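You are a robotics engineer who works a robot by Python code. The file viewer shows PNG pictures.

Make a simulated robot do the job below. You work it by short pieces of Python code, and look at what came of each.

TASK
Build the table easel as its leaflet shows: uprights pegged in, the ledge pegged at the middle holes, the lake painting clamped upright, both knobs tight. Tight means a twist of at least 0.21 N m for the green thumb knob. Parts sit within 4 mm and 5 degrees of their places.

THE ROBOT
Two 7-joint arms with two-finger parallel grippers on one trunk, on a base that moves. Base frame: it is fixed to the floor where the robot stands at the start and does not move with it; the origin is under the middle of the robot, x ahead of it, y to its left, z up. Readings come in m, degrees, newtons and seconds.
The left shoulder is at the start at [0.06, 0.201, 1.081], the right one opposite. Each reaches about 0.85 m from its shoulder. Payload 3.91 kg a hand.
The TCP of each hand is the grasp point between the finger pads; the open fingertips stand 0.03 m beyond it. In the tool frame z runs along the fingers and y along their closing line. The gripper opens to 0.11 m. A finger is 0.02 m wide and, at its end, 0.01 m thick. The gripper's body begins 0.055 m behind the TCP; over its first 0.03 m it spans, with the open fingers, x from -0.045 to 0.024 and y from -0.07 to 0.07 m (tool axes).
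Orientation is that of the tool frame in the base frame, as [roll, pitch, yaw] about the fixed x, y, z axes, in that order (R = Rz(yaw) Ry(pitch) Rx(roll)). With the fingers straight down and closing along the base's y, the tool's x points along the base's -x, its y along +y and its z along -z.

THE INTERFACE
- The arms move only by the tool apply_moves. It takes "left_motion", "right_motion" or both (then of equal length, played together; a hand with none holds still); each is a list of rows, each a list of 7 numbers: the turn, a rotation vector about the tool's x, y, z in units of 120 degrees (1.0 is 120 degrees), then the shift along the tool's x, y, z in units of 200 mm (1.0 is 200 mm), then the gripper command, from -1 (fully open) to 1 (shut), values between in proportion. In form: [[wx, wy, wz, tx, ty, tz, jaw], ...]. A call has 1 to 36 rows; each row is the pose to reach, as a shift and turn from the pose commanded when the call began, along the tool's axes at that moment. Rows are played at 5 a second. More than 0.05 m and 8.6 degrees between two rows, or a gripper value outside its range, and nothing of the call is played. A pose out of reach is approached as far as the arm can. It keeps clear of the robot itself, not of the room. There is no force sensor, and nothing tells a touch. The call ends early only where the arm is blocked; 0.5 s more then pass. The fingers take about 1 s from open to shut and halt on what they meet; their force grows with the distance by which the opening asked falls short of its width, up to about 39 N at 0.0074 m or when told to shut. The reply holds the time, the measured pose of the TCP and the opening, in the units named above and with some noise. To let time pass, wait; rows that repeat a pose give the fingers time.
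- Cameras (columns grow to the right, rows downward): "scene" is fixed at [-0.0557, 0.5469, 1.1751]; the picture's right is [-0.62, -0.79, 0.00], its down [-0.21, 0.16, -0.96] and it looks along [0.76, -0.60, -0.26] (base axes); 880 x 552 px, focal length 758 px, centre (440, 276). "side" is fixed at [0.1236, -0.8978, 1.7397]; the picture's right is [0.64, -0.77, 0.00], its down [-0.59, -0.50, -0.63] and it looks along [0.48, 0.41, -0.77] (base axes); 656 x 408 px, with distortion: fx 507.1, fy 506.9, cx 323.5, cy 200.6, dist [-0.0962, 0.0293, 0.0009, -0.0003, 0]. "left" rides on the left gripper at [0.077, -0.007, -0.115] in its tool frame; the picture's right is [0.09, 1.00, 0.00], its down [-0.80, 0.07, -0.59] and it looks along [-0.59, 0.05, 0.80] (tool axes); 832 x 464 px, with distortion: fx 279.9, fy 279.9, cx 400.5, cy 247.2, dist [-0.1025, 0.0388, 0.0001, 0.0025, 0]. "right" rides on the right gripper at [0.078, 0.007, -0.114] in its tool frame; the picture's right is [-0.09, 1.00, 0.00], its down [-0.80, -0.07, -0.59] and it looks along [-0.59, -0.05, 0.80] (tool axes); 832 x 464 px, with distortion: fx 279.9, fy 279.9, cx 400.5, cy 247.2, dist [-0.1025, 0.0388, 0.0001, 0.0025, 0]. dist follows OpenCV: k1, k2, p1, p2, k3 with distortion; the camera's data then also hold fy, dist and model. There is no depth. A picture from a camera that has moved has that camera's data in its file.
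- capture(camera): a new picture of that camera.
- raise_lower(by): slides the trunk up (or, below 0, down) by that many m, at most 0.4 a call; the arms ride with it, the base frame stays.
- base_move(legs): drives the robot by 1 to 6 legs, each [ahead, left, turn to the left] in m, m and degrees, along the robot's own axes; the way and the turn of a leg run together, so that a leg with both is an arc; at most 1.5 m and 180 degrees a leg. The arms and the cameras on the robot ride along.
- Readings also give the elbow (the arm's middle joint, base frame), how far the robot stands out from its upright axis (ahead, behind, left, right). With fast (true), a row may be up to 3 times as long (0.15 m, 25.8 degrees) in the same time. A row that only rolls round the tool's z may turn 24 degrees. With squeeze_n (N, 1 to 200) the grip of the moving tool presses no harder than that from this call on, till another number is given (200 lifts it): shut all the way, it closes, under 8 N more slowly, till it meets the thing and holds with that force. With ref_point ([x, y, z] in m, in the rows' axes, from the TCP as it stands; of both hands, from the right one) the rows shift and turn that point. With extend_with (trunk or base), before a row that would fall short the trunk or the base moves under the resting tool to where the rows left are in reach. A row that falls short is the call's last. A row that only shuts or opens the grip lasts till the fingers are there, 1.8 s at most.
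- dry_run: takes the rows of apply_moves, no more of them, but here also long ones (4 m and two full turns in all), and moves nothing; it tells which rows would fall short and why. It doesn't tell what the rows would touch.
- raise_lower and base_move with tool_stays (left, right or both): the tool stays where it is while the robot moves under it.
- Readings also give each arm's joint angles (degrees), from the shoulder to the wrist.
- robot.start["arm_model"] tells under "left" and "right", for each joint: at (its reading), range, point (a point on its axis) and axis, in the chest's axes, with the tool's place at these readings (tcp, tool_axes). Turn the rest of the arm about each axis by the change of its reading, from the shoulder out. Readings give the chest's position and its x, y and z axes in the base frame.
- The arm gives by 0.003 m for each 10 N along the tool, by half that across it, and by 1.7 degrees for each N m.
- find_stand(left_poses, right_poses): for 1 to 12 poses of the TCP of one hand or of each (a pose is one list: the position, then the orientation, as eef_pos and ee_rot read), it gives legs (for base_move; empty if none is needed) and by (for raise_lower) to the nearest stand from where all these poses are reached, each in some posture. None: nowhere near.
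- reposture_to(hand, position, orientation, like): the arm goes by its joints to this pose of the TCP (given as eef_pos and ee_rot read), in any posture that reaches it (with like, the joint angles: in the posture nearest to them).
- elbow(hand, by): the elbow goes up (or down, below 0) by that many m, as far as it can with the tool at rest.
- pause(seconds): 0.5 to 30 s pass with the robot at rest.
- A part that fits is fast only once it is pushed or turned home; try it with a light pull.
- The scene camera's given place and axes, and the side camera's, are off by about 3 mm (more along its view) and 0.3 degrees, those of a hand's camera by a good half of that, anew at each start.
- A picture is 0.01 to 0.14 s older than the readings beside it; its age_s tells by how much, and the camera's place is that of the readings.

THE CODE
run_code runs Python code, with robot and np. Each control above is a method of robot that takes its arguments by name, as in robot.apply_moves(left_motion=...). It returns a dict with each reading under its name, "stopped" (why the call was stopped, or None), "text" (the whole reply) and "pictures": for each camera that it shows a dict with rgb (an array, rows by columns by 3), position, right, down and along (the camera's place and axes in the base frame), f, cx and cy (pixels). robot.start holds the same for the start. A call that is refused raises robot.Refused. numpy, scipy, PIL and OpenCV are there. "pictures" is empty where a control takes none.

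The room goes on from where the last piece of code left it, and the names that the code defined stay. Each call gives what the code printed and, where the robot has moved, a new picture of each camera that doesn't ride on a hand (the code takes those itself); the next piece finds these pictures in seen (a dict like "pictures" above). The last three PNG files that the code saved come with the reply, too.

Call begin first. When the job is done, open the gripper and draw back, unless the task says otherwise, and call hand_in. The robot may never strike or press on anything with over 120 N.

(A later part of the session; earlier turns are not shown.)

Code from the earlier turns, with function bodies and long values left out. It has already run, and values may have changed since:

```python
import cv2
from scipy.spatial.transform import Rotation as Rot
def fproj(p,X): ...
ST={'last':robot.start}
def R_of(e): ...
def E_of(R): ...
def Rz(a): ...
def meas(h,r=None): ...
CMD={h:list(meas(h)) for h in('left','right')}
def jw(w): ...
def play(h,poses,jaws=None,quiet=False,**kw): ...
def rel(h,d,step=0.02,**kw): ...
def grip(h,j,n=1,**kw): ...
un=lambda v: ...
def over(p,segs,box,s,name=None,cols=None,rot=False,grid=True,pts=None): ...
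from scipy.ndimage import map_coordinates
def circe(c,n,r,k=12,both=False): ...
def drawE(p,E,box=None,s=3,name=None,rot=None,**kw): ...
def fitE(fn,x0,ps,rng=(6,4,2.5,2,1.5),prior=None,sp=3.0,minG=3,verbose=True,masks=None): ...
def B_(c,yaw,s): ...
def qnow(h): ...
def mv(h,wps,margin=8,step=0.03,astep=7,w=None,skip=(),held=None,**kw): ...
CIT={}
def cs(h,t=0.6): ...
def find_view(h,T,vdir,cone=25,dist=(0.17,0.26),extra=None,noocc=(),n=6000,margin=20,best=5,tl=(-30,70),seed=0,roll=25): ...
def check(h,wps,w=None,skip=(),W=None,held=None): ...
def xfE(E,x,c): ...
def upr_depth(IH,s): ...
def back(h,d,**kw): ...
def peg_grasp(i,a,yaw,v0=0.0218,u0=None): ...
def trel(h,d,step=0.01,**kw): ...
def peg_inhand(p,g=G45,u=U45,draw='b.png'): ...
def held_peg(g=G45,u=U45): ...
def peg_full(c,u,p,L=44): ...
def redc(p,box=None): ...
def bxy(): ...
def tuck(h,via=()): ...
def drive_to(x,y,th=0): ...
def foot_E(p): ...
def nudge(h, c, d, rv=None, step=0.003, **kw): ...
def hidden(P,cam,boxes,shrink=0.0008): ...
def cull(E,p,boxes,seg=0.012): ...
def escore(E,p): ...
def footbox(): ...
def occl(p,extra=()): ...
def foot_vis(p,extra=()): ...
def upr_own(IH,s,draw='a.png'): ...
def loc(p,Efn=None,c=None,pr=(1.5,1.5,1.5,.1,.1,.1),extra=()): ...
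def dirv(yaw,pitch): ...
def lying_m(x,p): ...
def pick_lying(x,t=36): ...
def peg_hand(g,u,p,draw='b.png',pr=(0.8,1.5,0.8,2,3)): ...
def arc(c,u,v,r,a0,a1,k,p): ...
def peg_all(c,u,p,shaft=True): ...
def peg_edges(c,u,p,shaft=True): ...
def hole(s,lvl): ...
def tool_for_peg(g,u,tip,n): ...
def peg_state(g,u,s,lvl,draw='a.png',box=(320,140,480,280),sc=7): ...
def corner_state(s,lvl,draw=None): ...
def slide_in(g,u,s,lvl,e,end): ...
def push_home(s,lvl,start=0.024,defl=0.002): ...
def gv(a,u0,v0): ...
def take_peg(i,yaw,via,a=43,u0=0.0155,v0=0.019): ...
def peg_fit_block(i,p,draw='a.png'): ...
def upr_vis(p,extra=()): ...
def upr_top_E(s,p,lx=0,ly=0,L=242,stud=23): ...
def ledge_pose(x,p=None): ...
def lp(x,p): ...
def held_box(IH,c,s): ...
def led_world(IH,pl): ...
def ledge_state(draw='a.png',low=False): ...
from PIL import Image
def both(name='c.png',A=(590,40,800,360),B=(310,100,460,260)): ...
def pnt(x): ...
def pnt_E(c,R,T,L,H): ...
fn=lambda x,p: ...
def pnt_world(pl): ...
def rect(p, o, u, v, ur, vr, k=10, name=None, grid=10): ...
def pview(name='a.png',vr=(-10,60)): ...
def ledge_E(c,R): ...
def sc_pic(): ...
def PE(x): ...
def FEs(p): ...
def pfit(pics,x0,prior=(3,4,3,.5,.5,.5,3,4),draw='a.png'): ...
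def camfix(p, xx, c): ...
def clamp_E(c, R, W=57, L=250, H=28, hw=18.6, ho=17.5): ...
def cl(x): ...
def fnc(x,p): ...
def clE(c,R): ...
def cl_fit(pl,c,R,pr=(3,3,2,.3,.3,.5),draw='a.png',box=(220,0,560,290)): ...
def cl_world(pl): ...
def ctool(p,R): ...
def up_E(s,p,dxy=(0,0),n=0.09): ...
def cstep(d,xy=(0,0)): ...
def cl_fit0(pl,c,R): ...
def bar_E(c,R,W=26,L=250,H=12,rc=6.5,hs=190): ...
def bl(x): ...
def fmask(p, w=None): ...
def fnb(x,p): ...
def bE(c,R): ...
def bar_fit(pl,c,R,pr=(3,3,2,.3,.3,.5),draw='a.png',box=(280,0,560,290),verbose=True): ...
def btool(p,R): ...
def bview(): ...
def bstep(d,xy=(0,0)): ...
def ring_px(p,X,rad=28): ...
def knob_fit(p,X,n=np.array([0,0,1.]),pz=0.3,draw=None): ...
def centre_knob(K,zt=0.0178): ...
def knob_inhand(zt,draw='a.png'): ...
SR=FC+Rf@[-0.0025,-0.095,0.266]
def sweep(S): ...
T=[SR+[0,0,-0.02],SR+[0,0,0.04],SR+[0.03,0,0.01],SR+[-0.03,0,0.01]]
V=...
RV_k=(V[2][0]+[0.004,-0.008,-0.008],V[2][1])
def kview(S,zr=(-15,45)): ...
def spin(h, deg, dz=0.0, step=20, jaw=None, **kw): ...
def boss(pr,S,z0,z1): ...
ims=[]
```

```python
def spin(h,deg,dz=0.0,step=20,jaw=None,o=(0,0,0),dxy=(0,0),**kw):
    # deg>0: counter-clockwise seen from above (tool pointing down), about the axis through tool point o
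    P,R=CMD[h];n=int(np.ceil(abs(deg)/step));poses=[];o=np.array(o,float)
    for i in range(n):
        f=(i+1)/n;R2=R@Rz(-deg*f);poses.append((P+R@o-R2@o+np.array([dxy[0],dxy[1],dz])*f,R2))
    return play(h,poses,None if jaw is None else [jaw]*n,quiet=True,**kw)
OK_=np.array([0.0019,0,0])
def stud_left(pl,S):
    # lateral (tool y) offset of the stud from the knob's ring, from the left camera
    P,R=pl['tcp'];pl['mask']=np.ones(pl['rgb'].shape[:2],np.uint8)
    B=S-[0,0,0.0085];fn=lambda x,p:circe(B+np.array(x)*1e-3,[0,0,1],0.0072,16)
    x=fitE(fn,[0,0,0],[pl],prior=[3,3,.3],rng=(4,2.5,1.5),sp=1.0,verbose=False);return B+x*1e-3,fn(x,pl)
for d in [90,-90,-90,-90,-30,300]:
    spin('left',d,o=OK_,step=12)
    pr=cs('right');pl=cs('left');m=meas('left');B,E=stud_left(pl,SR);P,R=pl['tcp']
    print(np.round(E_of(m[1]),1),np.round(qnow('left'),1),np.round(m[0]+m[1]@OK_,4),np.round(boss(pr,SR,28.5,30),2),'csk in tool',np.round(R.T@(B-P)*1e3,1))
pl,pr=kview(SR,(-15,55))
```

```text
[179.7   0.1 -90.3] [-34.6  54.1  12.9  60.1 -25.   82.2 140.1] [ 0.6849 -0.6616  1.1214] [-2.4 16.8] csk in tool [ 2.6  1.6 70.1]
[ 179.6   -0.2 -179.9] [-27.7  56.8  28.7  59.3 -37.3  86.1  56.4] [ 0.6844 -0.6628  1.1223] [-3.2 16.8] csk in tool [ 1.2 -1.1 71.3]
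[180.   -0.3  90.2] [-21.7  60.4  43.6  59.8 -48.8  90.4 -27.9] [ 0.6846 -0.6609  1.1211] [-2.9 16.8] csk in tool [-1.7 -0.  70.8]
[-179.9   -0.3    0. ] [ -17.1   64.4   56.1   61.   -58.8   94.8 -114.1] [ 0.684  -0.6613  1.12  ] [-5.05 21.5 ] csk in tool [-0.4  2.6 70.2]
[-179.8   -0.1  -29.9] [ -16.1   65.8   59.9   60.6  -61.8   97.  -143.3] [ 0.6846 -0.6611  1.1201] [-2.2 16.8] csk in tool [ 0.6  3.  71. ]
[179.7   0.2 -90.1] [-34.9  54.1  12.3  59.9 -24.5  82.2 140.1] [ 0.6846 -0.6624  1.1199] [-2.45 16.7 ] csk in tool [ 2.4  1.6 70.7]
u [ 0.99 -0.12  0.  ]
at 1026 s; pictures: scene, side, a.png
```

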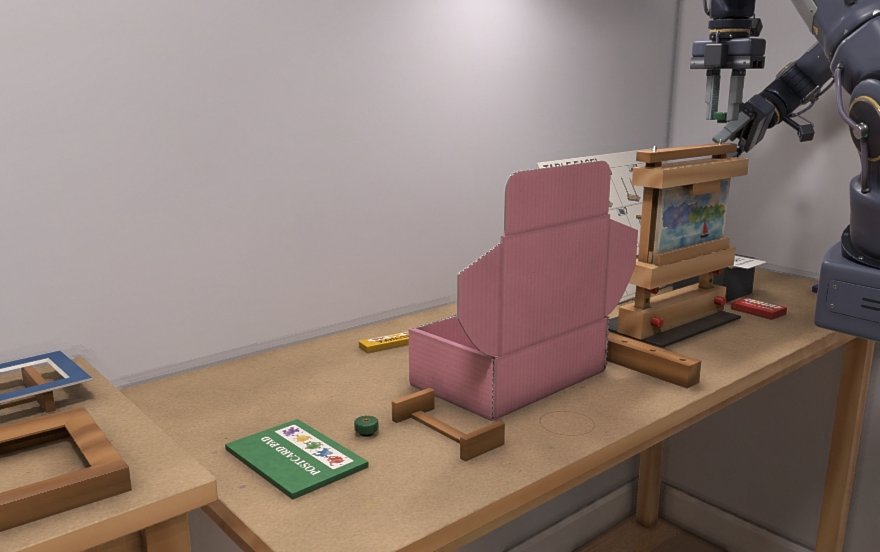

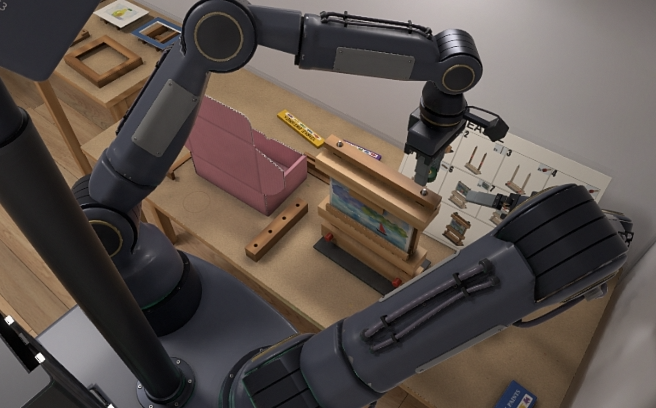

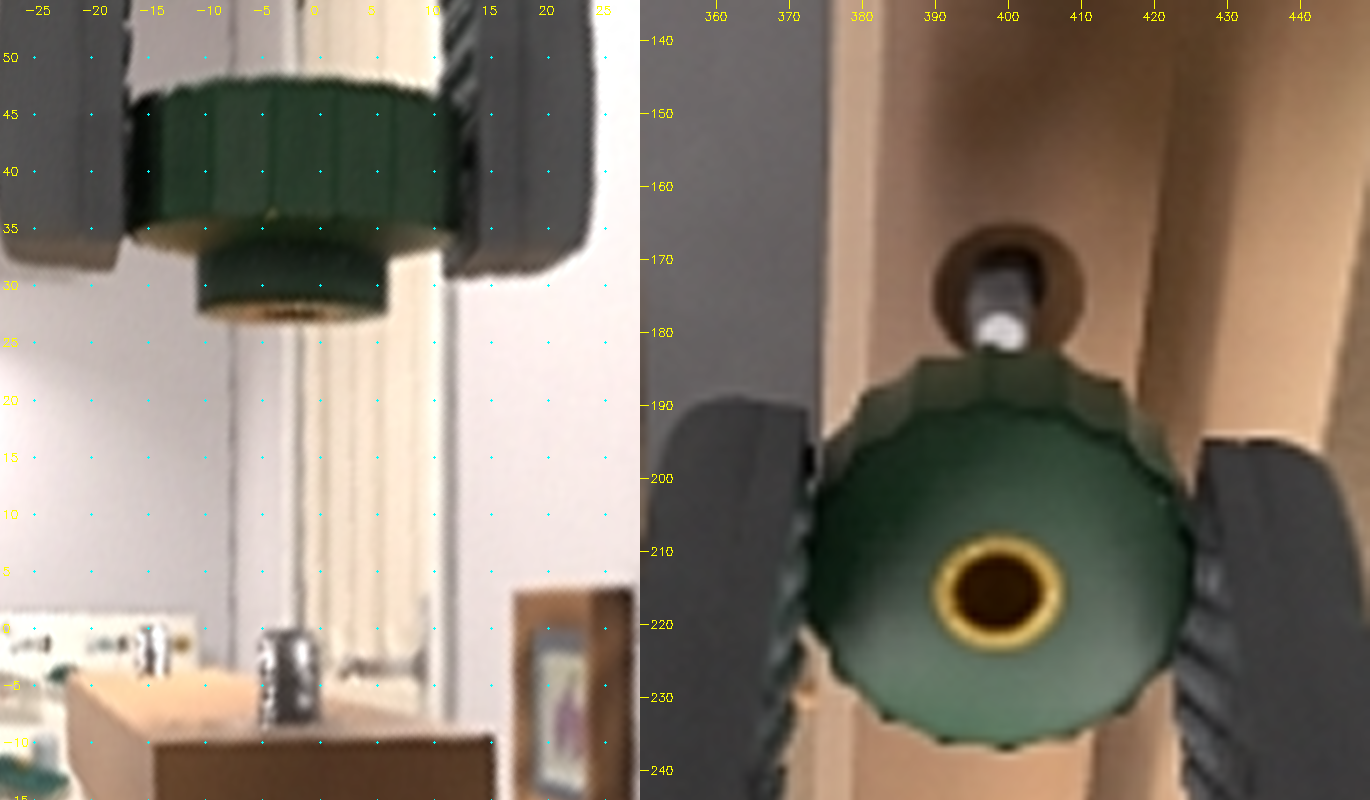

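```python
spin('left',-200,o=OK_,step=15,dxy=(-0.0002,-0.0016))
spin('left',110,o=OK_,step=12,dz=-0.006)
pl=cs('left');B,E=stud_left(pl,SR);P,R=pl['tcp'];print('csk in tool',np.round(R.T@(B-P)*1e3,1),np.round(E_of(R)))
drawE(pl,E,(360,150,440,230),9,'b.png')
spin('left',110,o=OK_,step=12,dz=-0.018)
pl,pr=kview(SR,(-15,30));m=meas('left');print(np.round(qnow('left'),1),np.round(m[0]+m[1]@OK_,4),np.round(boss(pr,SR,5,6.5),2))
```

```text
csk in tool [ 2.   0.6 63.9] [ 180.   -0. -180.]
u [ 0.99 -0.12  0.  ]
[-36.4  54.5   7.9  63.1 -21.9  77.3 159.1] [ 0.6855 -0.662   1.0982] [-2.15 16.9 ]
at 1037 s; pictures: scene, side, b.png, a.png
```

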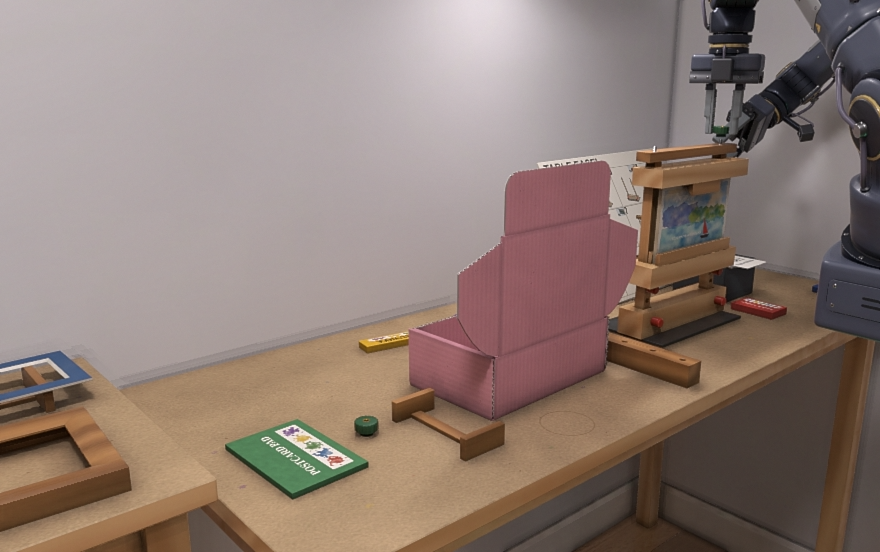

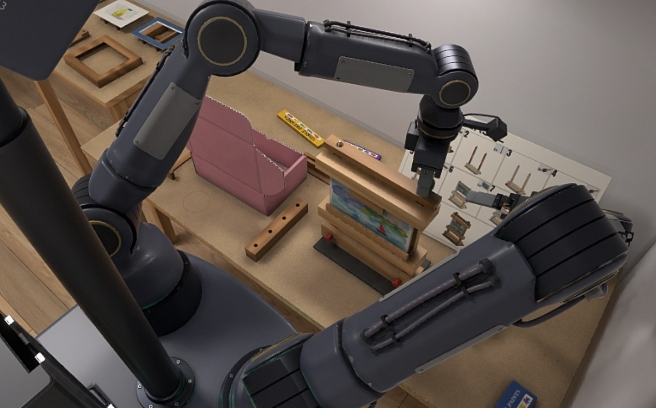

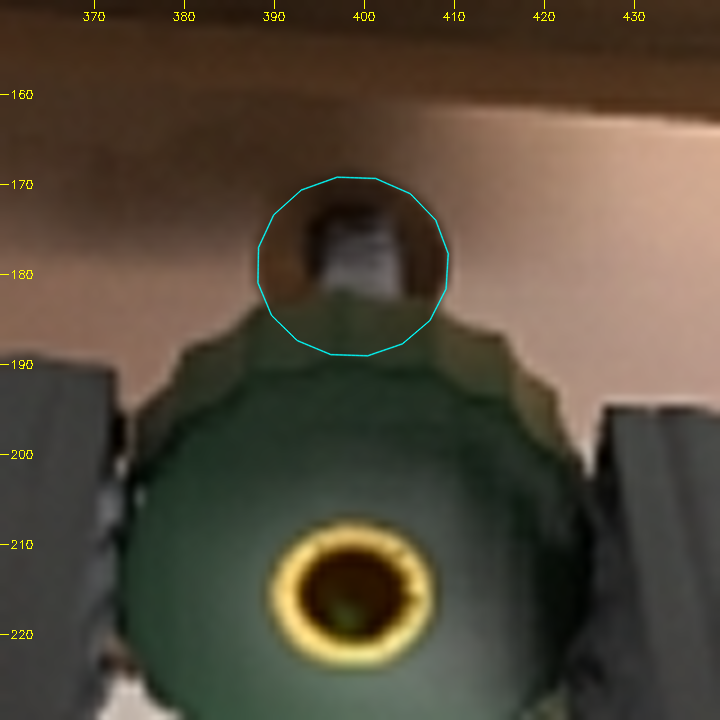

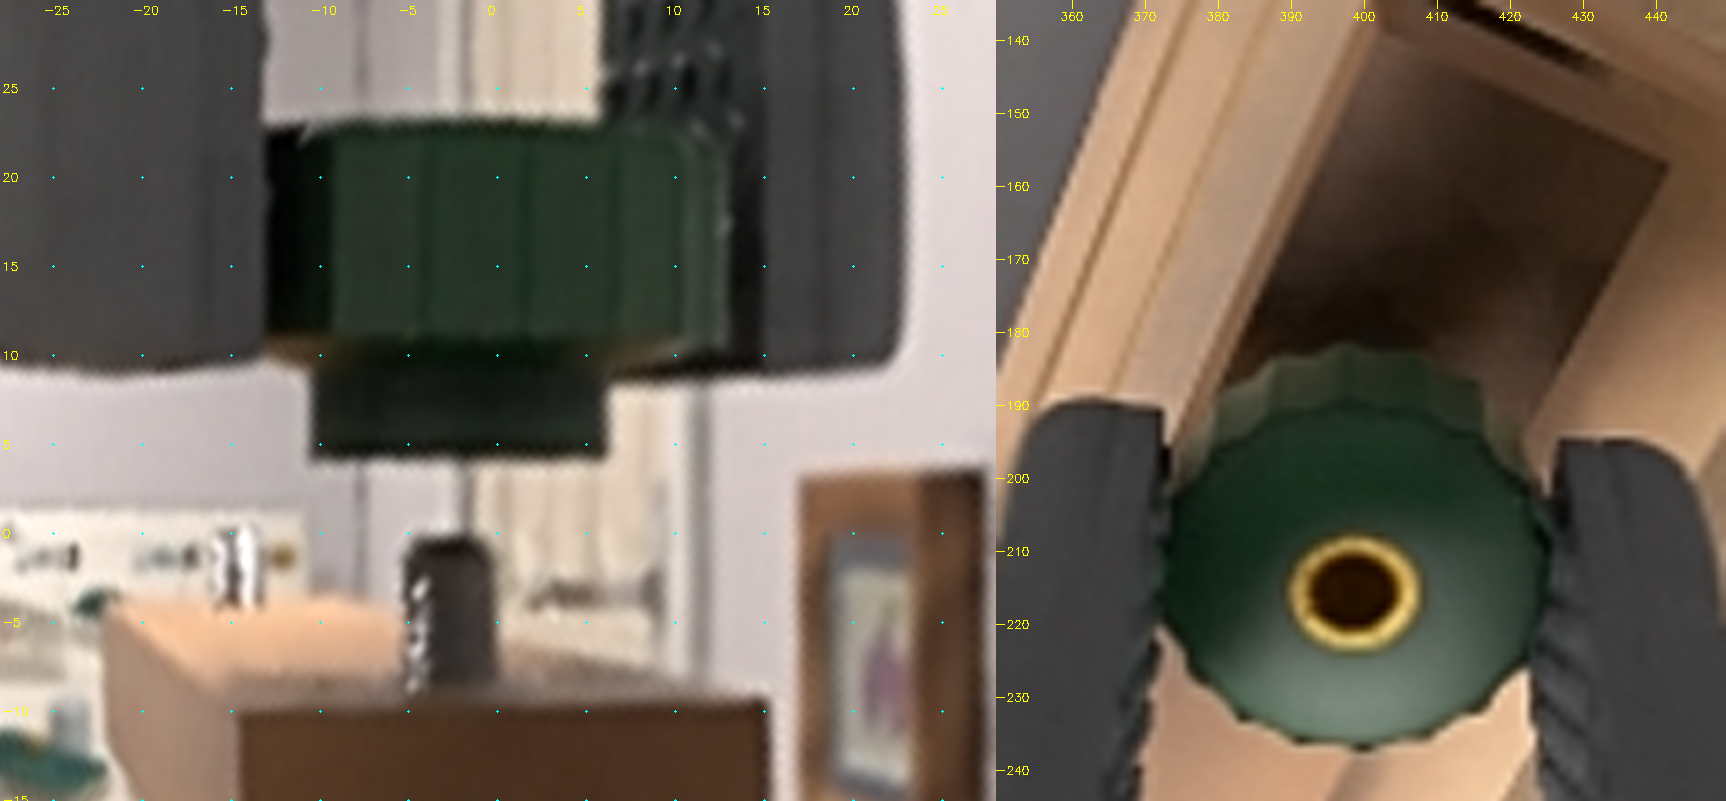

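```python
def kz(pr,S,uc):
    # height of the boss's lower edge over the stud top, from the right camera
    v=un((S-pr['position'])*[1,1,0]);u=np.cross(v,[0,0,1]);k=10
    im=rect(pr,S,u,[0,0,1],(uc-7.5,uc-4.5),(-10,8),k,grid=0).astype(float).mean(2).mean(1);g=np.gradient(im)
    return 8-np.argmax(g)/k
def kstate(S,view=True):
    if view: pl,pr=kview(S,(-15,30))
    else: pl=cs('left');pr=cs('right',0.5)
    m=meas('left');P,R=pl['tcp'];X=knob_fit(pl,P+R@[0,0,0.0155],n=-R[:,2],pz=0.01);e=R.T@(X-P)
    rv=np.degrees(Rot.from_matrix(CMD['left'][1].T@m[1]).as_rotvec());rv2=np.degrees(Rot.from_matrix(CMD['left'][1].T@R).as_rotvec())
    print('q7',round(qnow('left')[6],1),'cmd z %.1f'%((CMD['left'][0][2]-S[2])*1e3),'err',np.round((m[0]-CMD['left'][0])*1e3,1),np.round((P-CMD['left'][0])*1e3,1),'rot err',np.round(rv,2),np.round(rv2[2],2),'boss z',round(kz(pr,S,UC[0]),1),'ring',np.round(e*1e3,2),'w',ST['last']['left_grip_width'])
    return pl,pr
UC=[-2.5]
spin('left',-45,o=OK_,step=8,dz=-0.002,dxy=(-0.0005,0));kstate(SR,False)
spin('left',47,o=OK_,step=6,dz=-0.0035)
pl,pr=kstate(SR)
```

```text
Traceback (most recent call last):
  File "code156", line 14, in <module>
    spin('left',-45,o=OK_,step=8,dz=-0.002,dxy=(-0.0005,0));kstate(SR,False)
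                                                            ~~~~~~^^^^^^^^^^
  File "code156", line 9, in kstate
    m=meas('left');P,R=pl['tcp'];X=knob_fit(pl,P+R@[0,0,0.0155],n=-R[:,2],pz=0.01);e=R.T@(X-P)
                                   ~~~~~~~~^^^^^^^^^^^^^^^^^^^^^^^^^^^^^^^^^^^^^^^
  File "code148", line 11, in knob_fit
    X=onplane(p,[ring_px(p,X)],X,n)[0] if True else X
                 ~~~~~~~^^^^^
  File "code148", line 9, in ring_px
    return best[1]
           ~~~~^^^
TypeError: 'NoneType' object is not subscriptable
at 1039 s; pictures: scene, side
```

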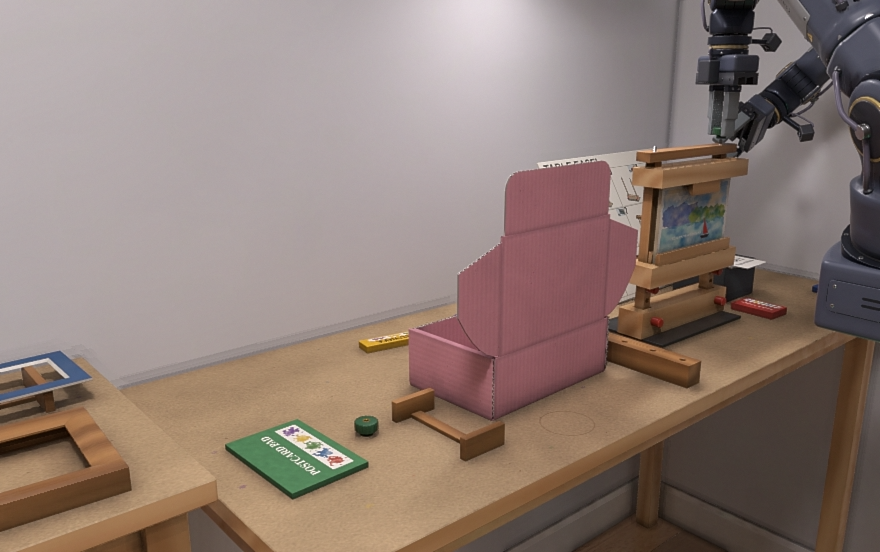

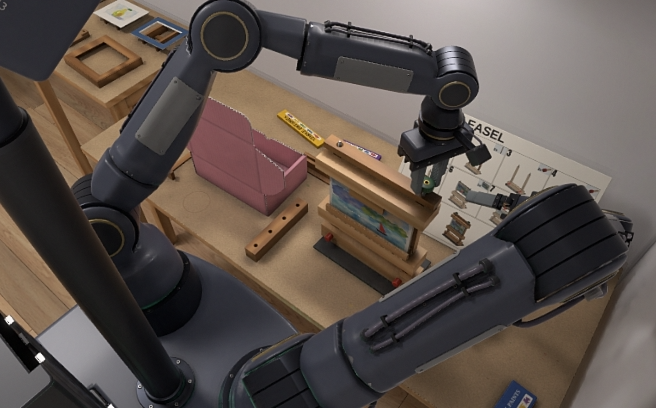

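```python
def ring_px(p,X,rad=16):
    uv=fproj(p,X[None])[0];x0,y0=int(uv[0]-rad),int(max(0,uv[1]-rad));im=p['rgb'][y0:y0+2*rad,x0:x0+2*rad].astype(np.float32)
    f=cv2.GaussianBlur(im[...,0]-im[...,2],(0,0),0.7);n=np.array([0,0,1.]);t=np.linspace(0,2*np.pi,24,endpoint=False)
    o=fproj(p,X+0.004*np.c_[np.cos(t),np.sin(t),0*t])-uv;o2=o*1.5;best=None
    for dx in np.arange(-8,8.1,0.5):
        for dy in np.arange(-8,8.1,0.5):
            c=uv+[dx,dy]-[x0,y0];s=map_coordinates(f,[c[1]+o[:,1],c[0]+o[:,0]],order=1,mode='nearest').mean()-map_coordinates(f,[c[1]+o2[:,1],c[0]+o2[:,0]],order=1,mode='nearest').mean()
            if best is None or s>best[0]: best=(s,uv+[dx,dy])
    return best[1]
kstate(SR,False)
spin('left',47,o=OK_,step=6,dz=-0.0035)
pl,pr=kstate(SR)
```

```text
q7 118.3 cmd z 37.0 err [1.1 1.1 0.8] [ 1.5  0.1 -0.5] rot err [-0.2 -0.2 -0.3] -0.34 boss z 1.6 ring [ 1.58  0.63 15.5 ] w 0.0285
u [ 0.99 -0.12  0.  ]
q7 161.3 cmd z 33.5 err [ 0.6  0.9 -0.1] [ 2.3  1.1 -1. ] rot err [ 0.  -0.3  0.2] 0.27 boss z -2.0 ring [ 1.54  0.6  15.5 ] w 0.0285
at 1044 s; pictures: scene, side, a.png
```

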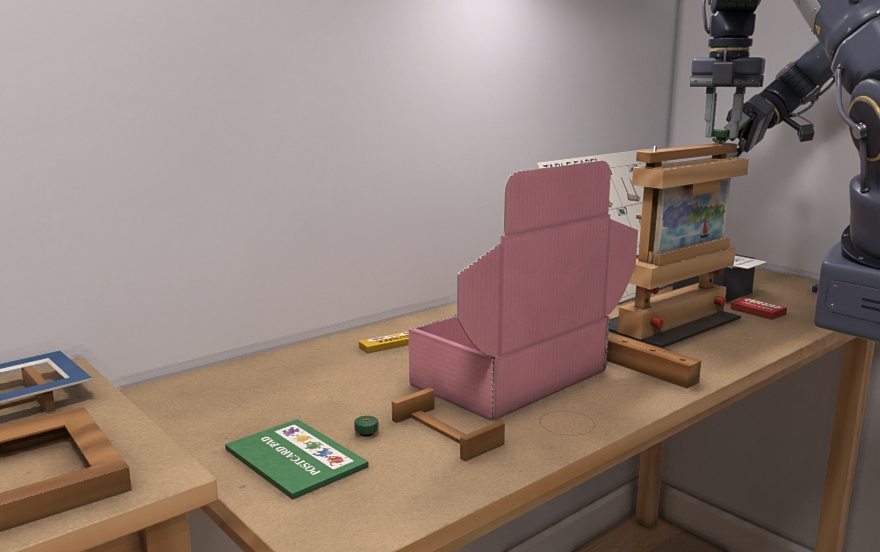

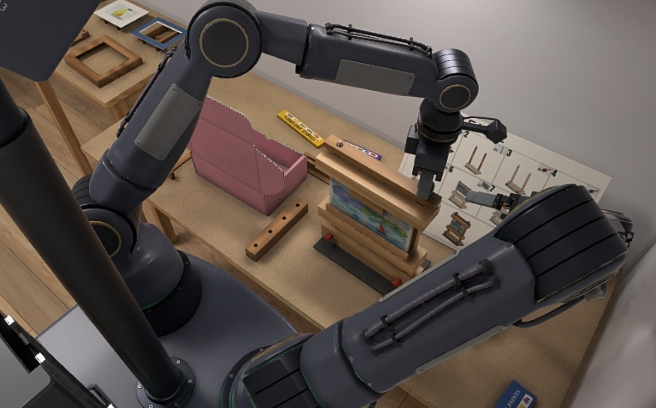

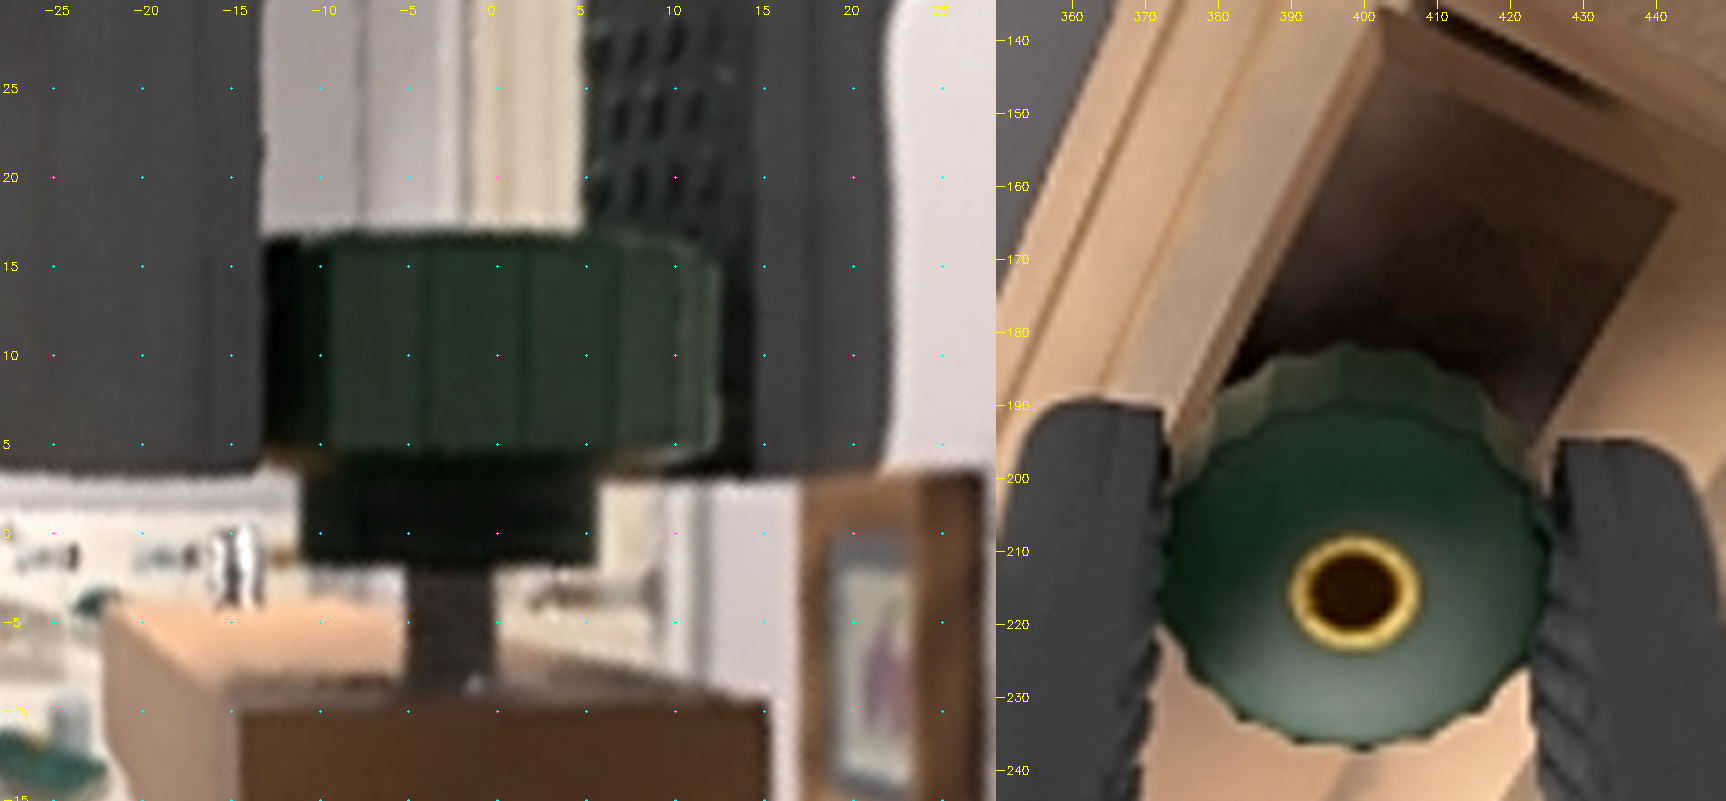

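```python
for i in range(2):
    rel('left',(0,0,-0.0013),0.0013,quiet=True);kstate(SR,i==1)
```

```text
q7 161.4 cmd z 32.2 err [ 0.3  0.5 -0.7] [ 2.4 -0.4 -1.3] rot err [ 0.  -0.3  0.2] 0.26 boss z -3.8 ring [ 1.53  0.6  15.5 ] w 0.0285
u [ 0.99 -0.12  0.  ]
q7 161.3 cmd z 30.9 err [0.5 0.7 0.5] [1.9 0.6 0. ] rot err [ 0.  -0.3  0.2] 0.17 boss z -4.9 ring [ 1.51  0.66 15.5 ] w 0.0285
at 1047 s; pictures: scene, side, a.png
```

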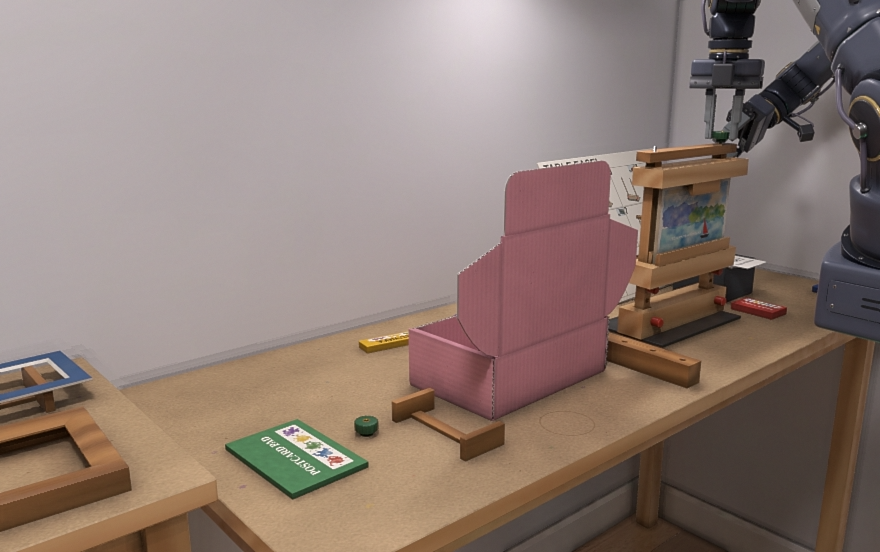

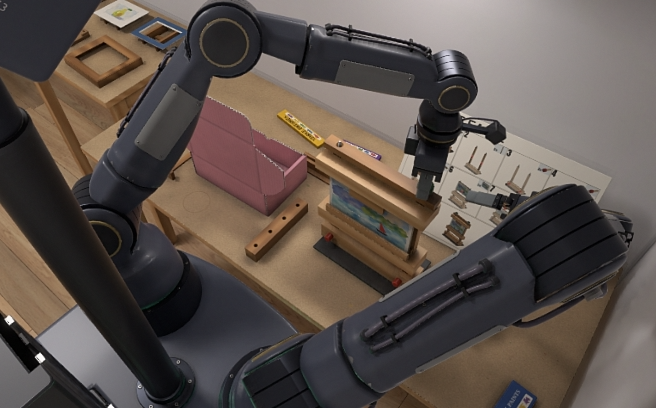

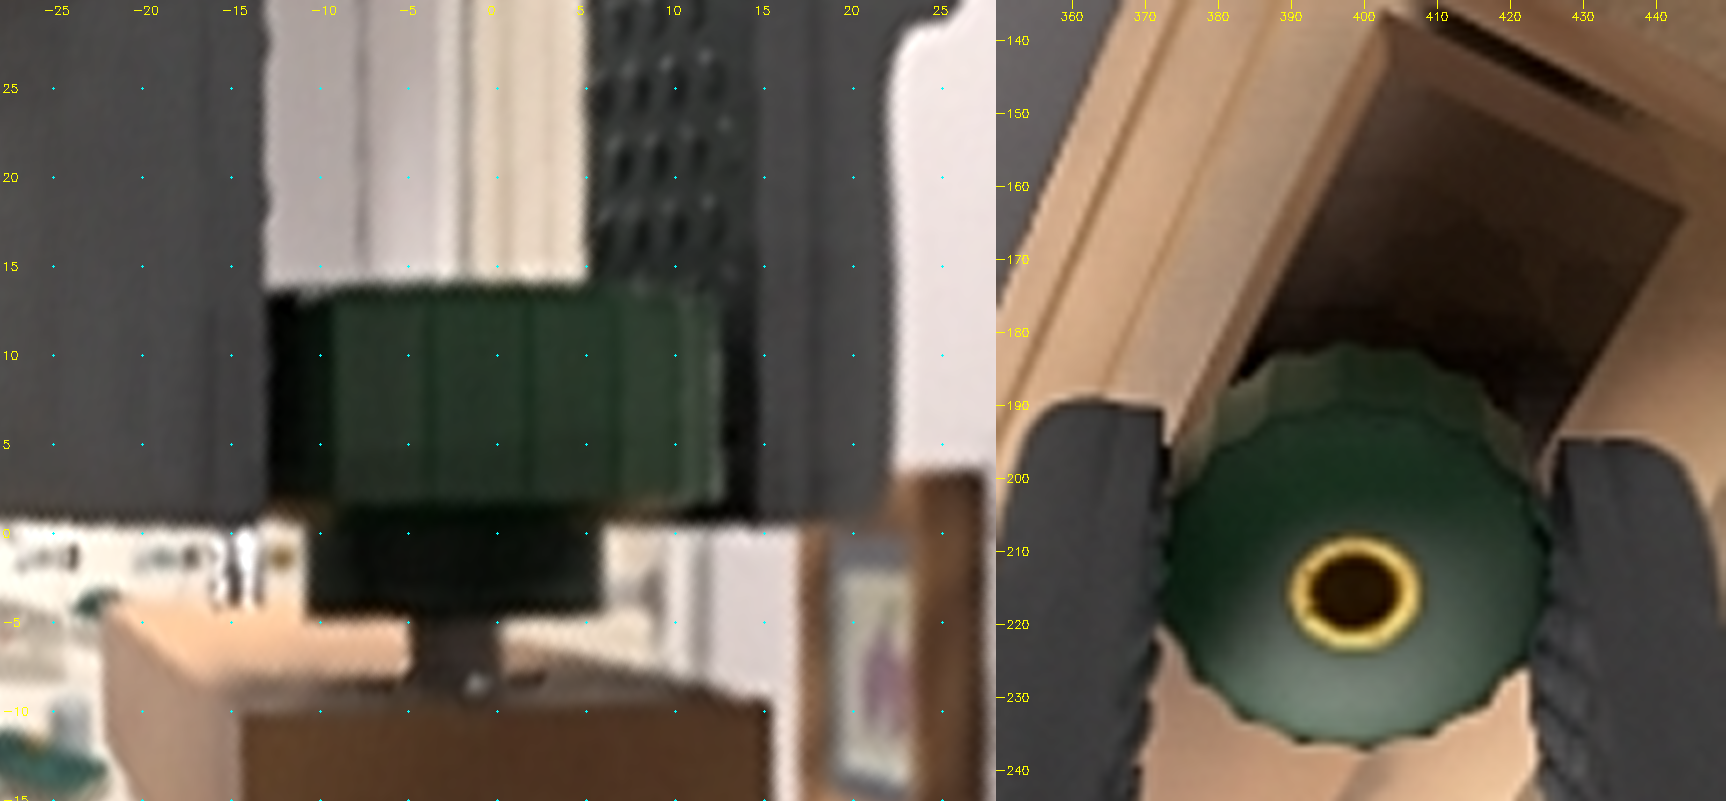

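```python
rel('left',(0,0,-0.0012),0.0012,quiet=True);pl,pr=kstate(SR,False)
z0=kz(pr,SR,UC[0])
if z0>-5.5:
    for i in range(4):
        spin('left',-85,o=OK_,step=10,dz=-0.00024);pl,pr=kstate(SR,i==3)
```

```text
q7 161.2 cmd z 29.7 err [1.4 0.7 1.5] [4.  2.  0.8] rot err [ 0.  -0.2  0.2] 0.22 boss z -4.9 ring [ 1.51  0.67 15.5 ] w 0.0285
q7 83.3 cmd z 29.5 err [1.1 1.9 1.8] [0.3 1.1 0.1] rot err [-0.1 -0.   0.1] 0.1 boss z -5.1 ring [ 1.7   0.69 15.5 ] w 0.0285
q7 3.8 cmd z 29.2 err [ 1.1  0.4 -0.2] [1.6 2.8 0.9] rot err [-0.2  0.4  0.2] 0.31 boss z -5.3 ring [ 1.6   0.68 15.5 ] w 0.0285
q7 -77.2 cmd z 29.0 err [0.7 1.6 2.1] [ 1.6  2.9 -0. ] rot err [0.2 0.1 0.2] 0.22 boss z -5.6 ring [ 1.57  0.61 15.5 ] w 0.0285
u [ 0.99 -0.12  0.  ]
q7 -159.1 cmd z 28.7 err [1.  1.5 0.5] [ 1.9  1.2 -0.2] rot err [ 0.2 -0.2  0.1] 0.19 boss z -5.8 ring [ 1.24  0.67 15.5 ] w 0.0285
at 1062 s; pictures: scene, side, a.png
```

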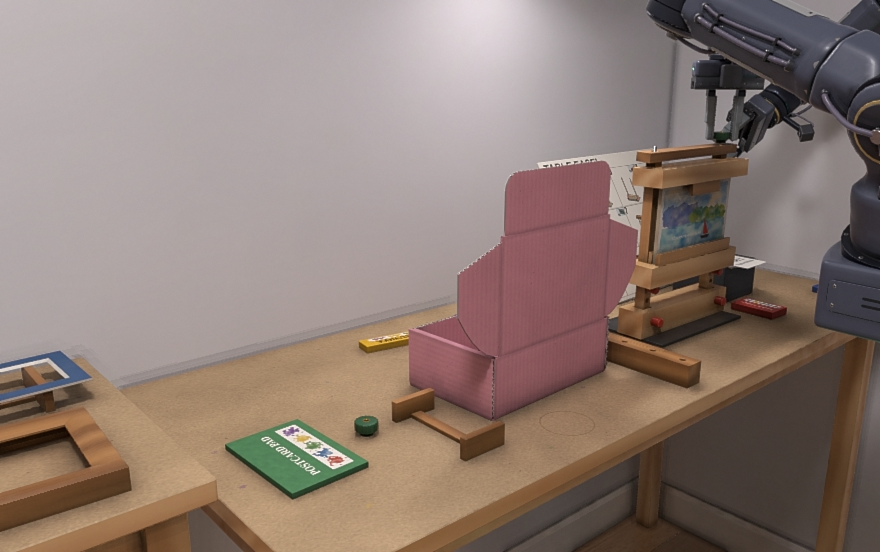

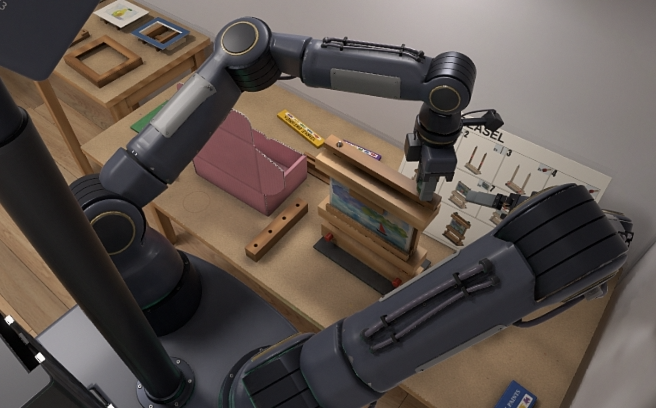

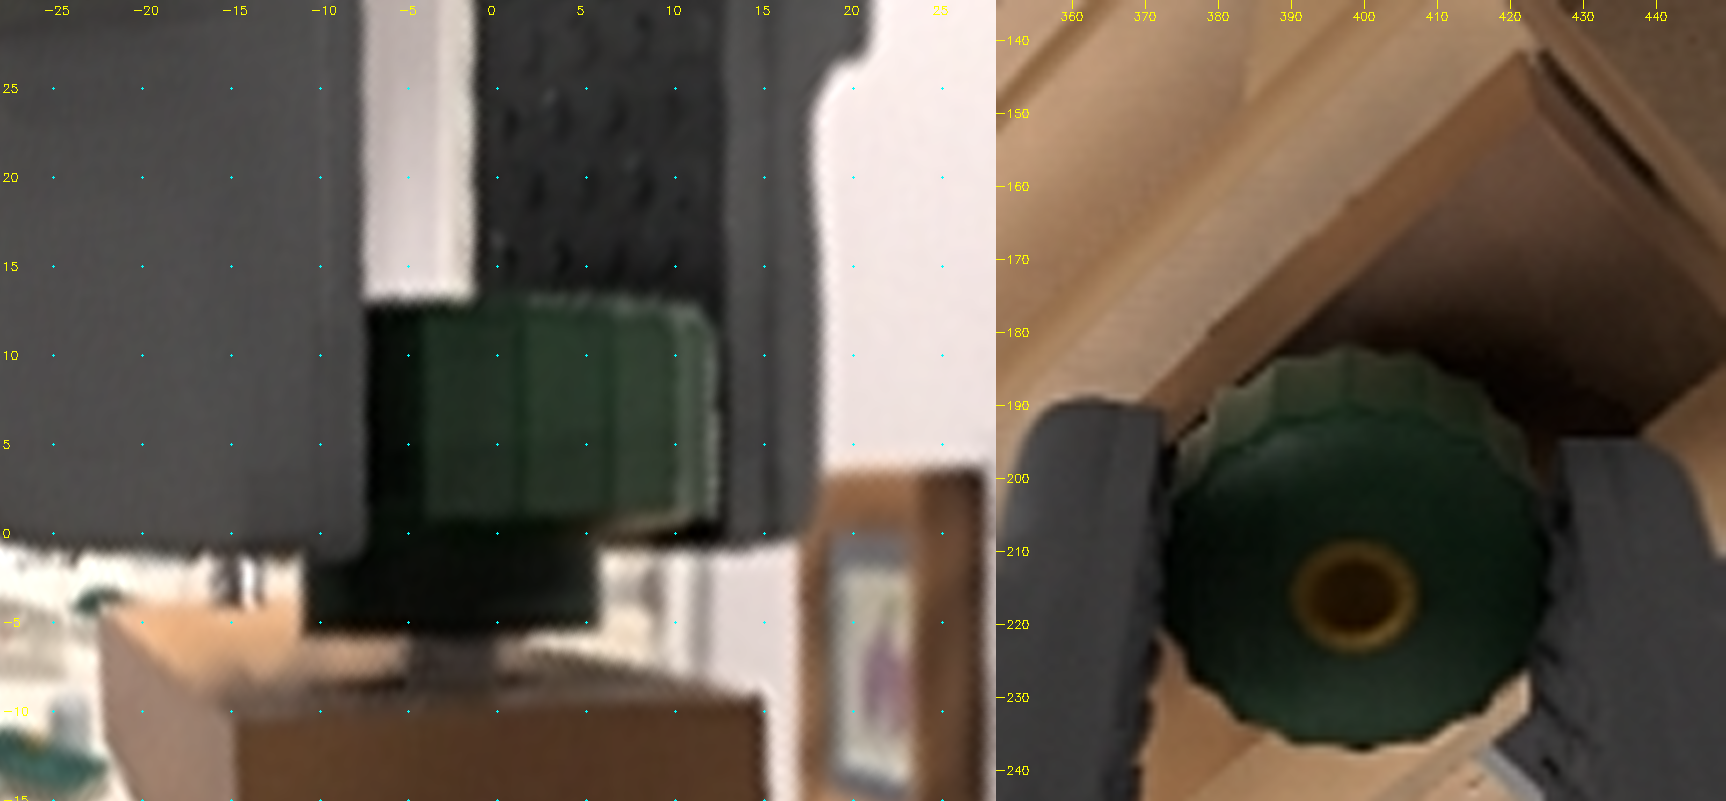

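```python
print(ST['last']['left_elbow'] if 'left_elbow' in ST['last'] else [k for k in ST['last'] if 'elbow' in k])
def rewind(to=160,o=(0,0,0),dz=0.0,sq=20):
    grip('left',jw(0.044),quiet=True)
    deg=(to-qnow('left')[6])/0.943;P,R=CMD['left'];d=R@np.array(o,float)
    spin('left',deg,step=20,dxy=d[:2],dz=dz)
    pl=cs('left');P,R=pl['tcp'];X=knob_fit(pl,P+R@[0,0,0.0155],n=-R[:,2],pz=0.01);e=R.T@(X-P);print('open: ring',np.round(e*1e3,2),'q',np.round(qnow('left')));return e
e=rewind(o=(0.0015,0,0),dz=0.0008)
pl,pr=kstate(SR)
```

```text
[0.5688, -0.3727, 1.2693]
open: ring [-0.1   0.52 15.5 ] q [-36.  55.   8.  64. -22.  76. 160.]
u [ 0.99 -0.12  0.  ]
q7 160.1 cmd z 29.5 err [ 0.7  0.5 -0.9] [ 2.   0.5 -1.2] rot err [-0.3   0.   -0.11] 0.03 boss z -5.8 ring [-0.09  0.56 15.5 ] w 0.0437
at 1068 s; pictures: scene, side, a.png
```

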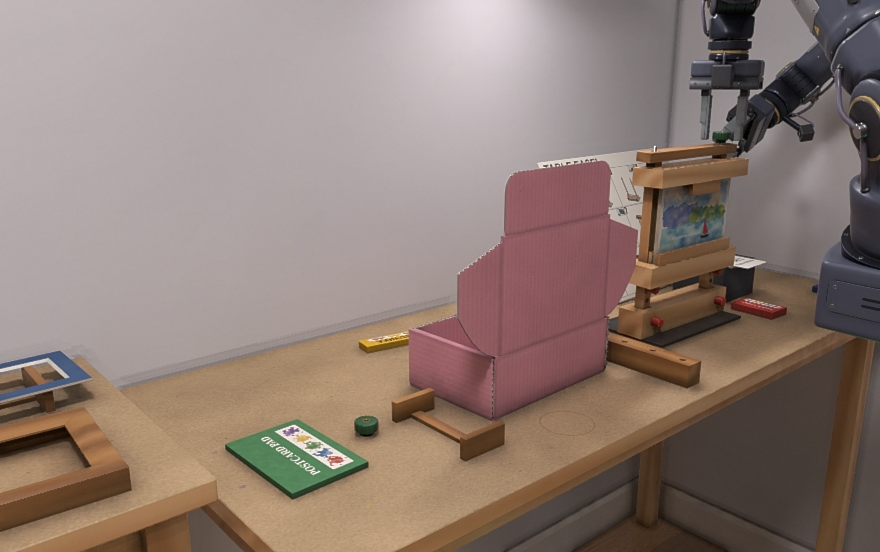

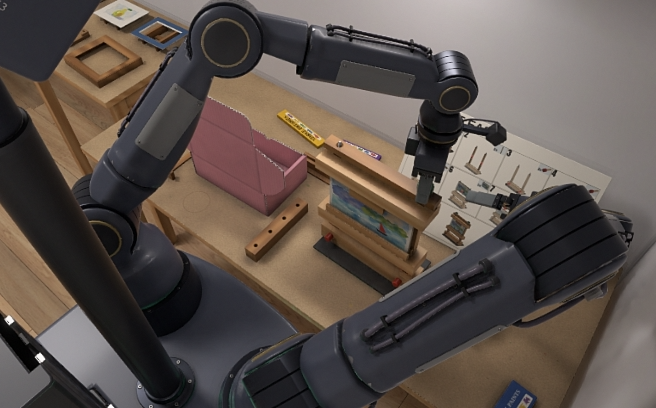

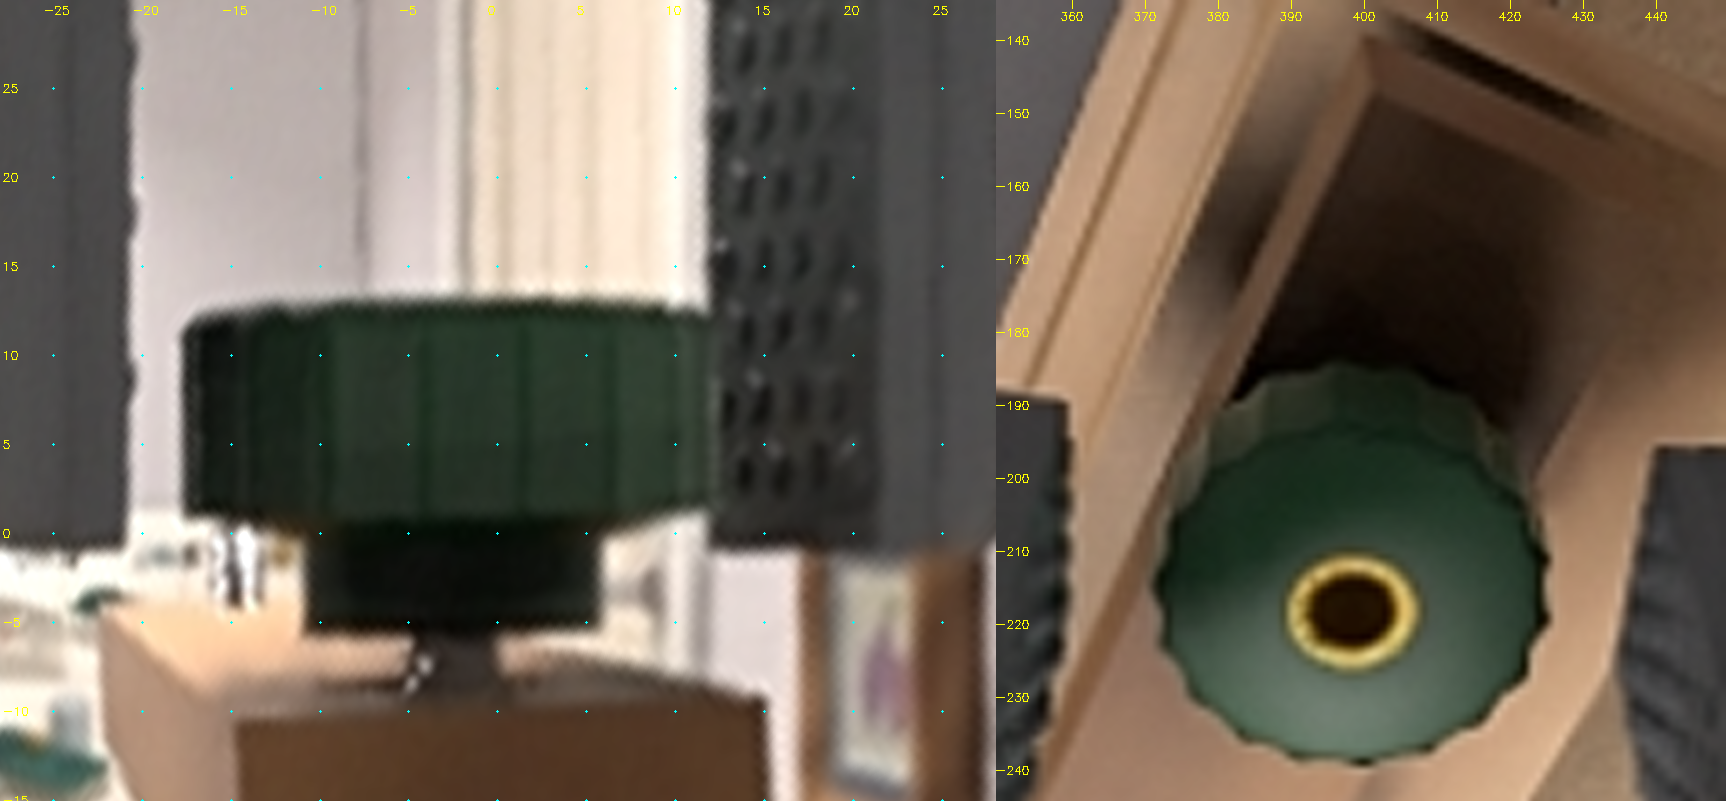

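```python
def knurl(pl,zt=0.0155):
    # phase of the 18 ribs in the hand's frame, from the outline of the top face on the far side
    P,R=pl['tcp'];X=knob_fit(pl,P+R@[0,0,zt],n=-R[:,2],pz=0.01);t=np.radians(np.arange(120,240,1.0))
    rr=np.arange(0.0135,0.0162,0.0003);Q=X+R[:,2]*0.002+rr[:,None,None]*(np.cos(t)[:,None]*R[:,0]+np.sin(t)[:,None]*R[:,1])[None]
    uv=fproj(pl,Q.reshape(-1,3));im=pl['rgb'].astype(np.float32);g=map_coordinates(im[...,0],[uv[:,1],uv[:,0]],order=1).reshape(len(rr),-1).mean(0)
    g=g-np.convolve(np.pad(g,10,'edge'),np.ones(21)/21,'valid');z=(g*np.exp(-1j*18*t)).sum()
    return round(np.degrees(-np.angle(z))/18,1)
def tstep(S,deg,view=False,step=10):
    spin('left',-deg,step=step,dz=-0.001*deg/360)
    if view: pl,pr=kview(S,(-15,30))
    else: pl=cs('left');pr=cs('right',0.5)
    m=meas('left');P,R=pl['tcp'];rv=np.degrees(Rot.from_matrix(CMD['left'][1].T@m[1]).as_rotvec());rv2=np.degrees(Rot.from_matrix(CMD['left'][1].T@R).as_rotvec())
    lag=-(rv[2]+rv2[2])/2
    print('q7',round(qnow('left')[6],1),'err',np.round((m[0]+P-2*CMD['left'][0])*500,1),'lag %.2f %.2f'%(-rv[2],-rv2[2]),'boss z',round(kz(pr,S,UC[0]),1),'knurl',knurl(pl),'w',ST['last']['left_grip_width'])
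    return lag,pl,pr
grip('left',1,squeeze_n=15)
for i in range(4):
    lag,pl,pr=tstep(SR,85,i==3)
    if lag>0.35: break
```

```text
left pos [ 0.6837 -0.6639  1.0877] rot [179.8, 0.0, -69.4] w 0.0281 q [-36.0, 55.4, 8.4, 63.4, -22.3, 76.5, 160.1] | err mm [ 0.9  0.1 -0.3] deg [-0.07  0.19  0.11]
q7 82.2 err [ 1.2  1.1 -0.1] lag 0.01 -0.05 boss z -6.1 knurl 1.6 w 0.0284
q7 2.6 err [ 1.1  1.  -0.1] lag -0.19 -0.12 boss z -6.3 knurl 2.1 w 0.0284
q7 -78.3 err [1.7 1.  0.6] lag -0.09 -0.11 boss z -6.5 knurl 2.7 w 0.0284
u [ 0.99 -0.12  0.  ]
q7 -161.2 err [ 1.4  0.6 -0.1] lag 0.01 -0.02 boss z -6.9 knurl 3.1 w 0.0283
at 1083 s; pictures: scene, side, a.png
```

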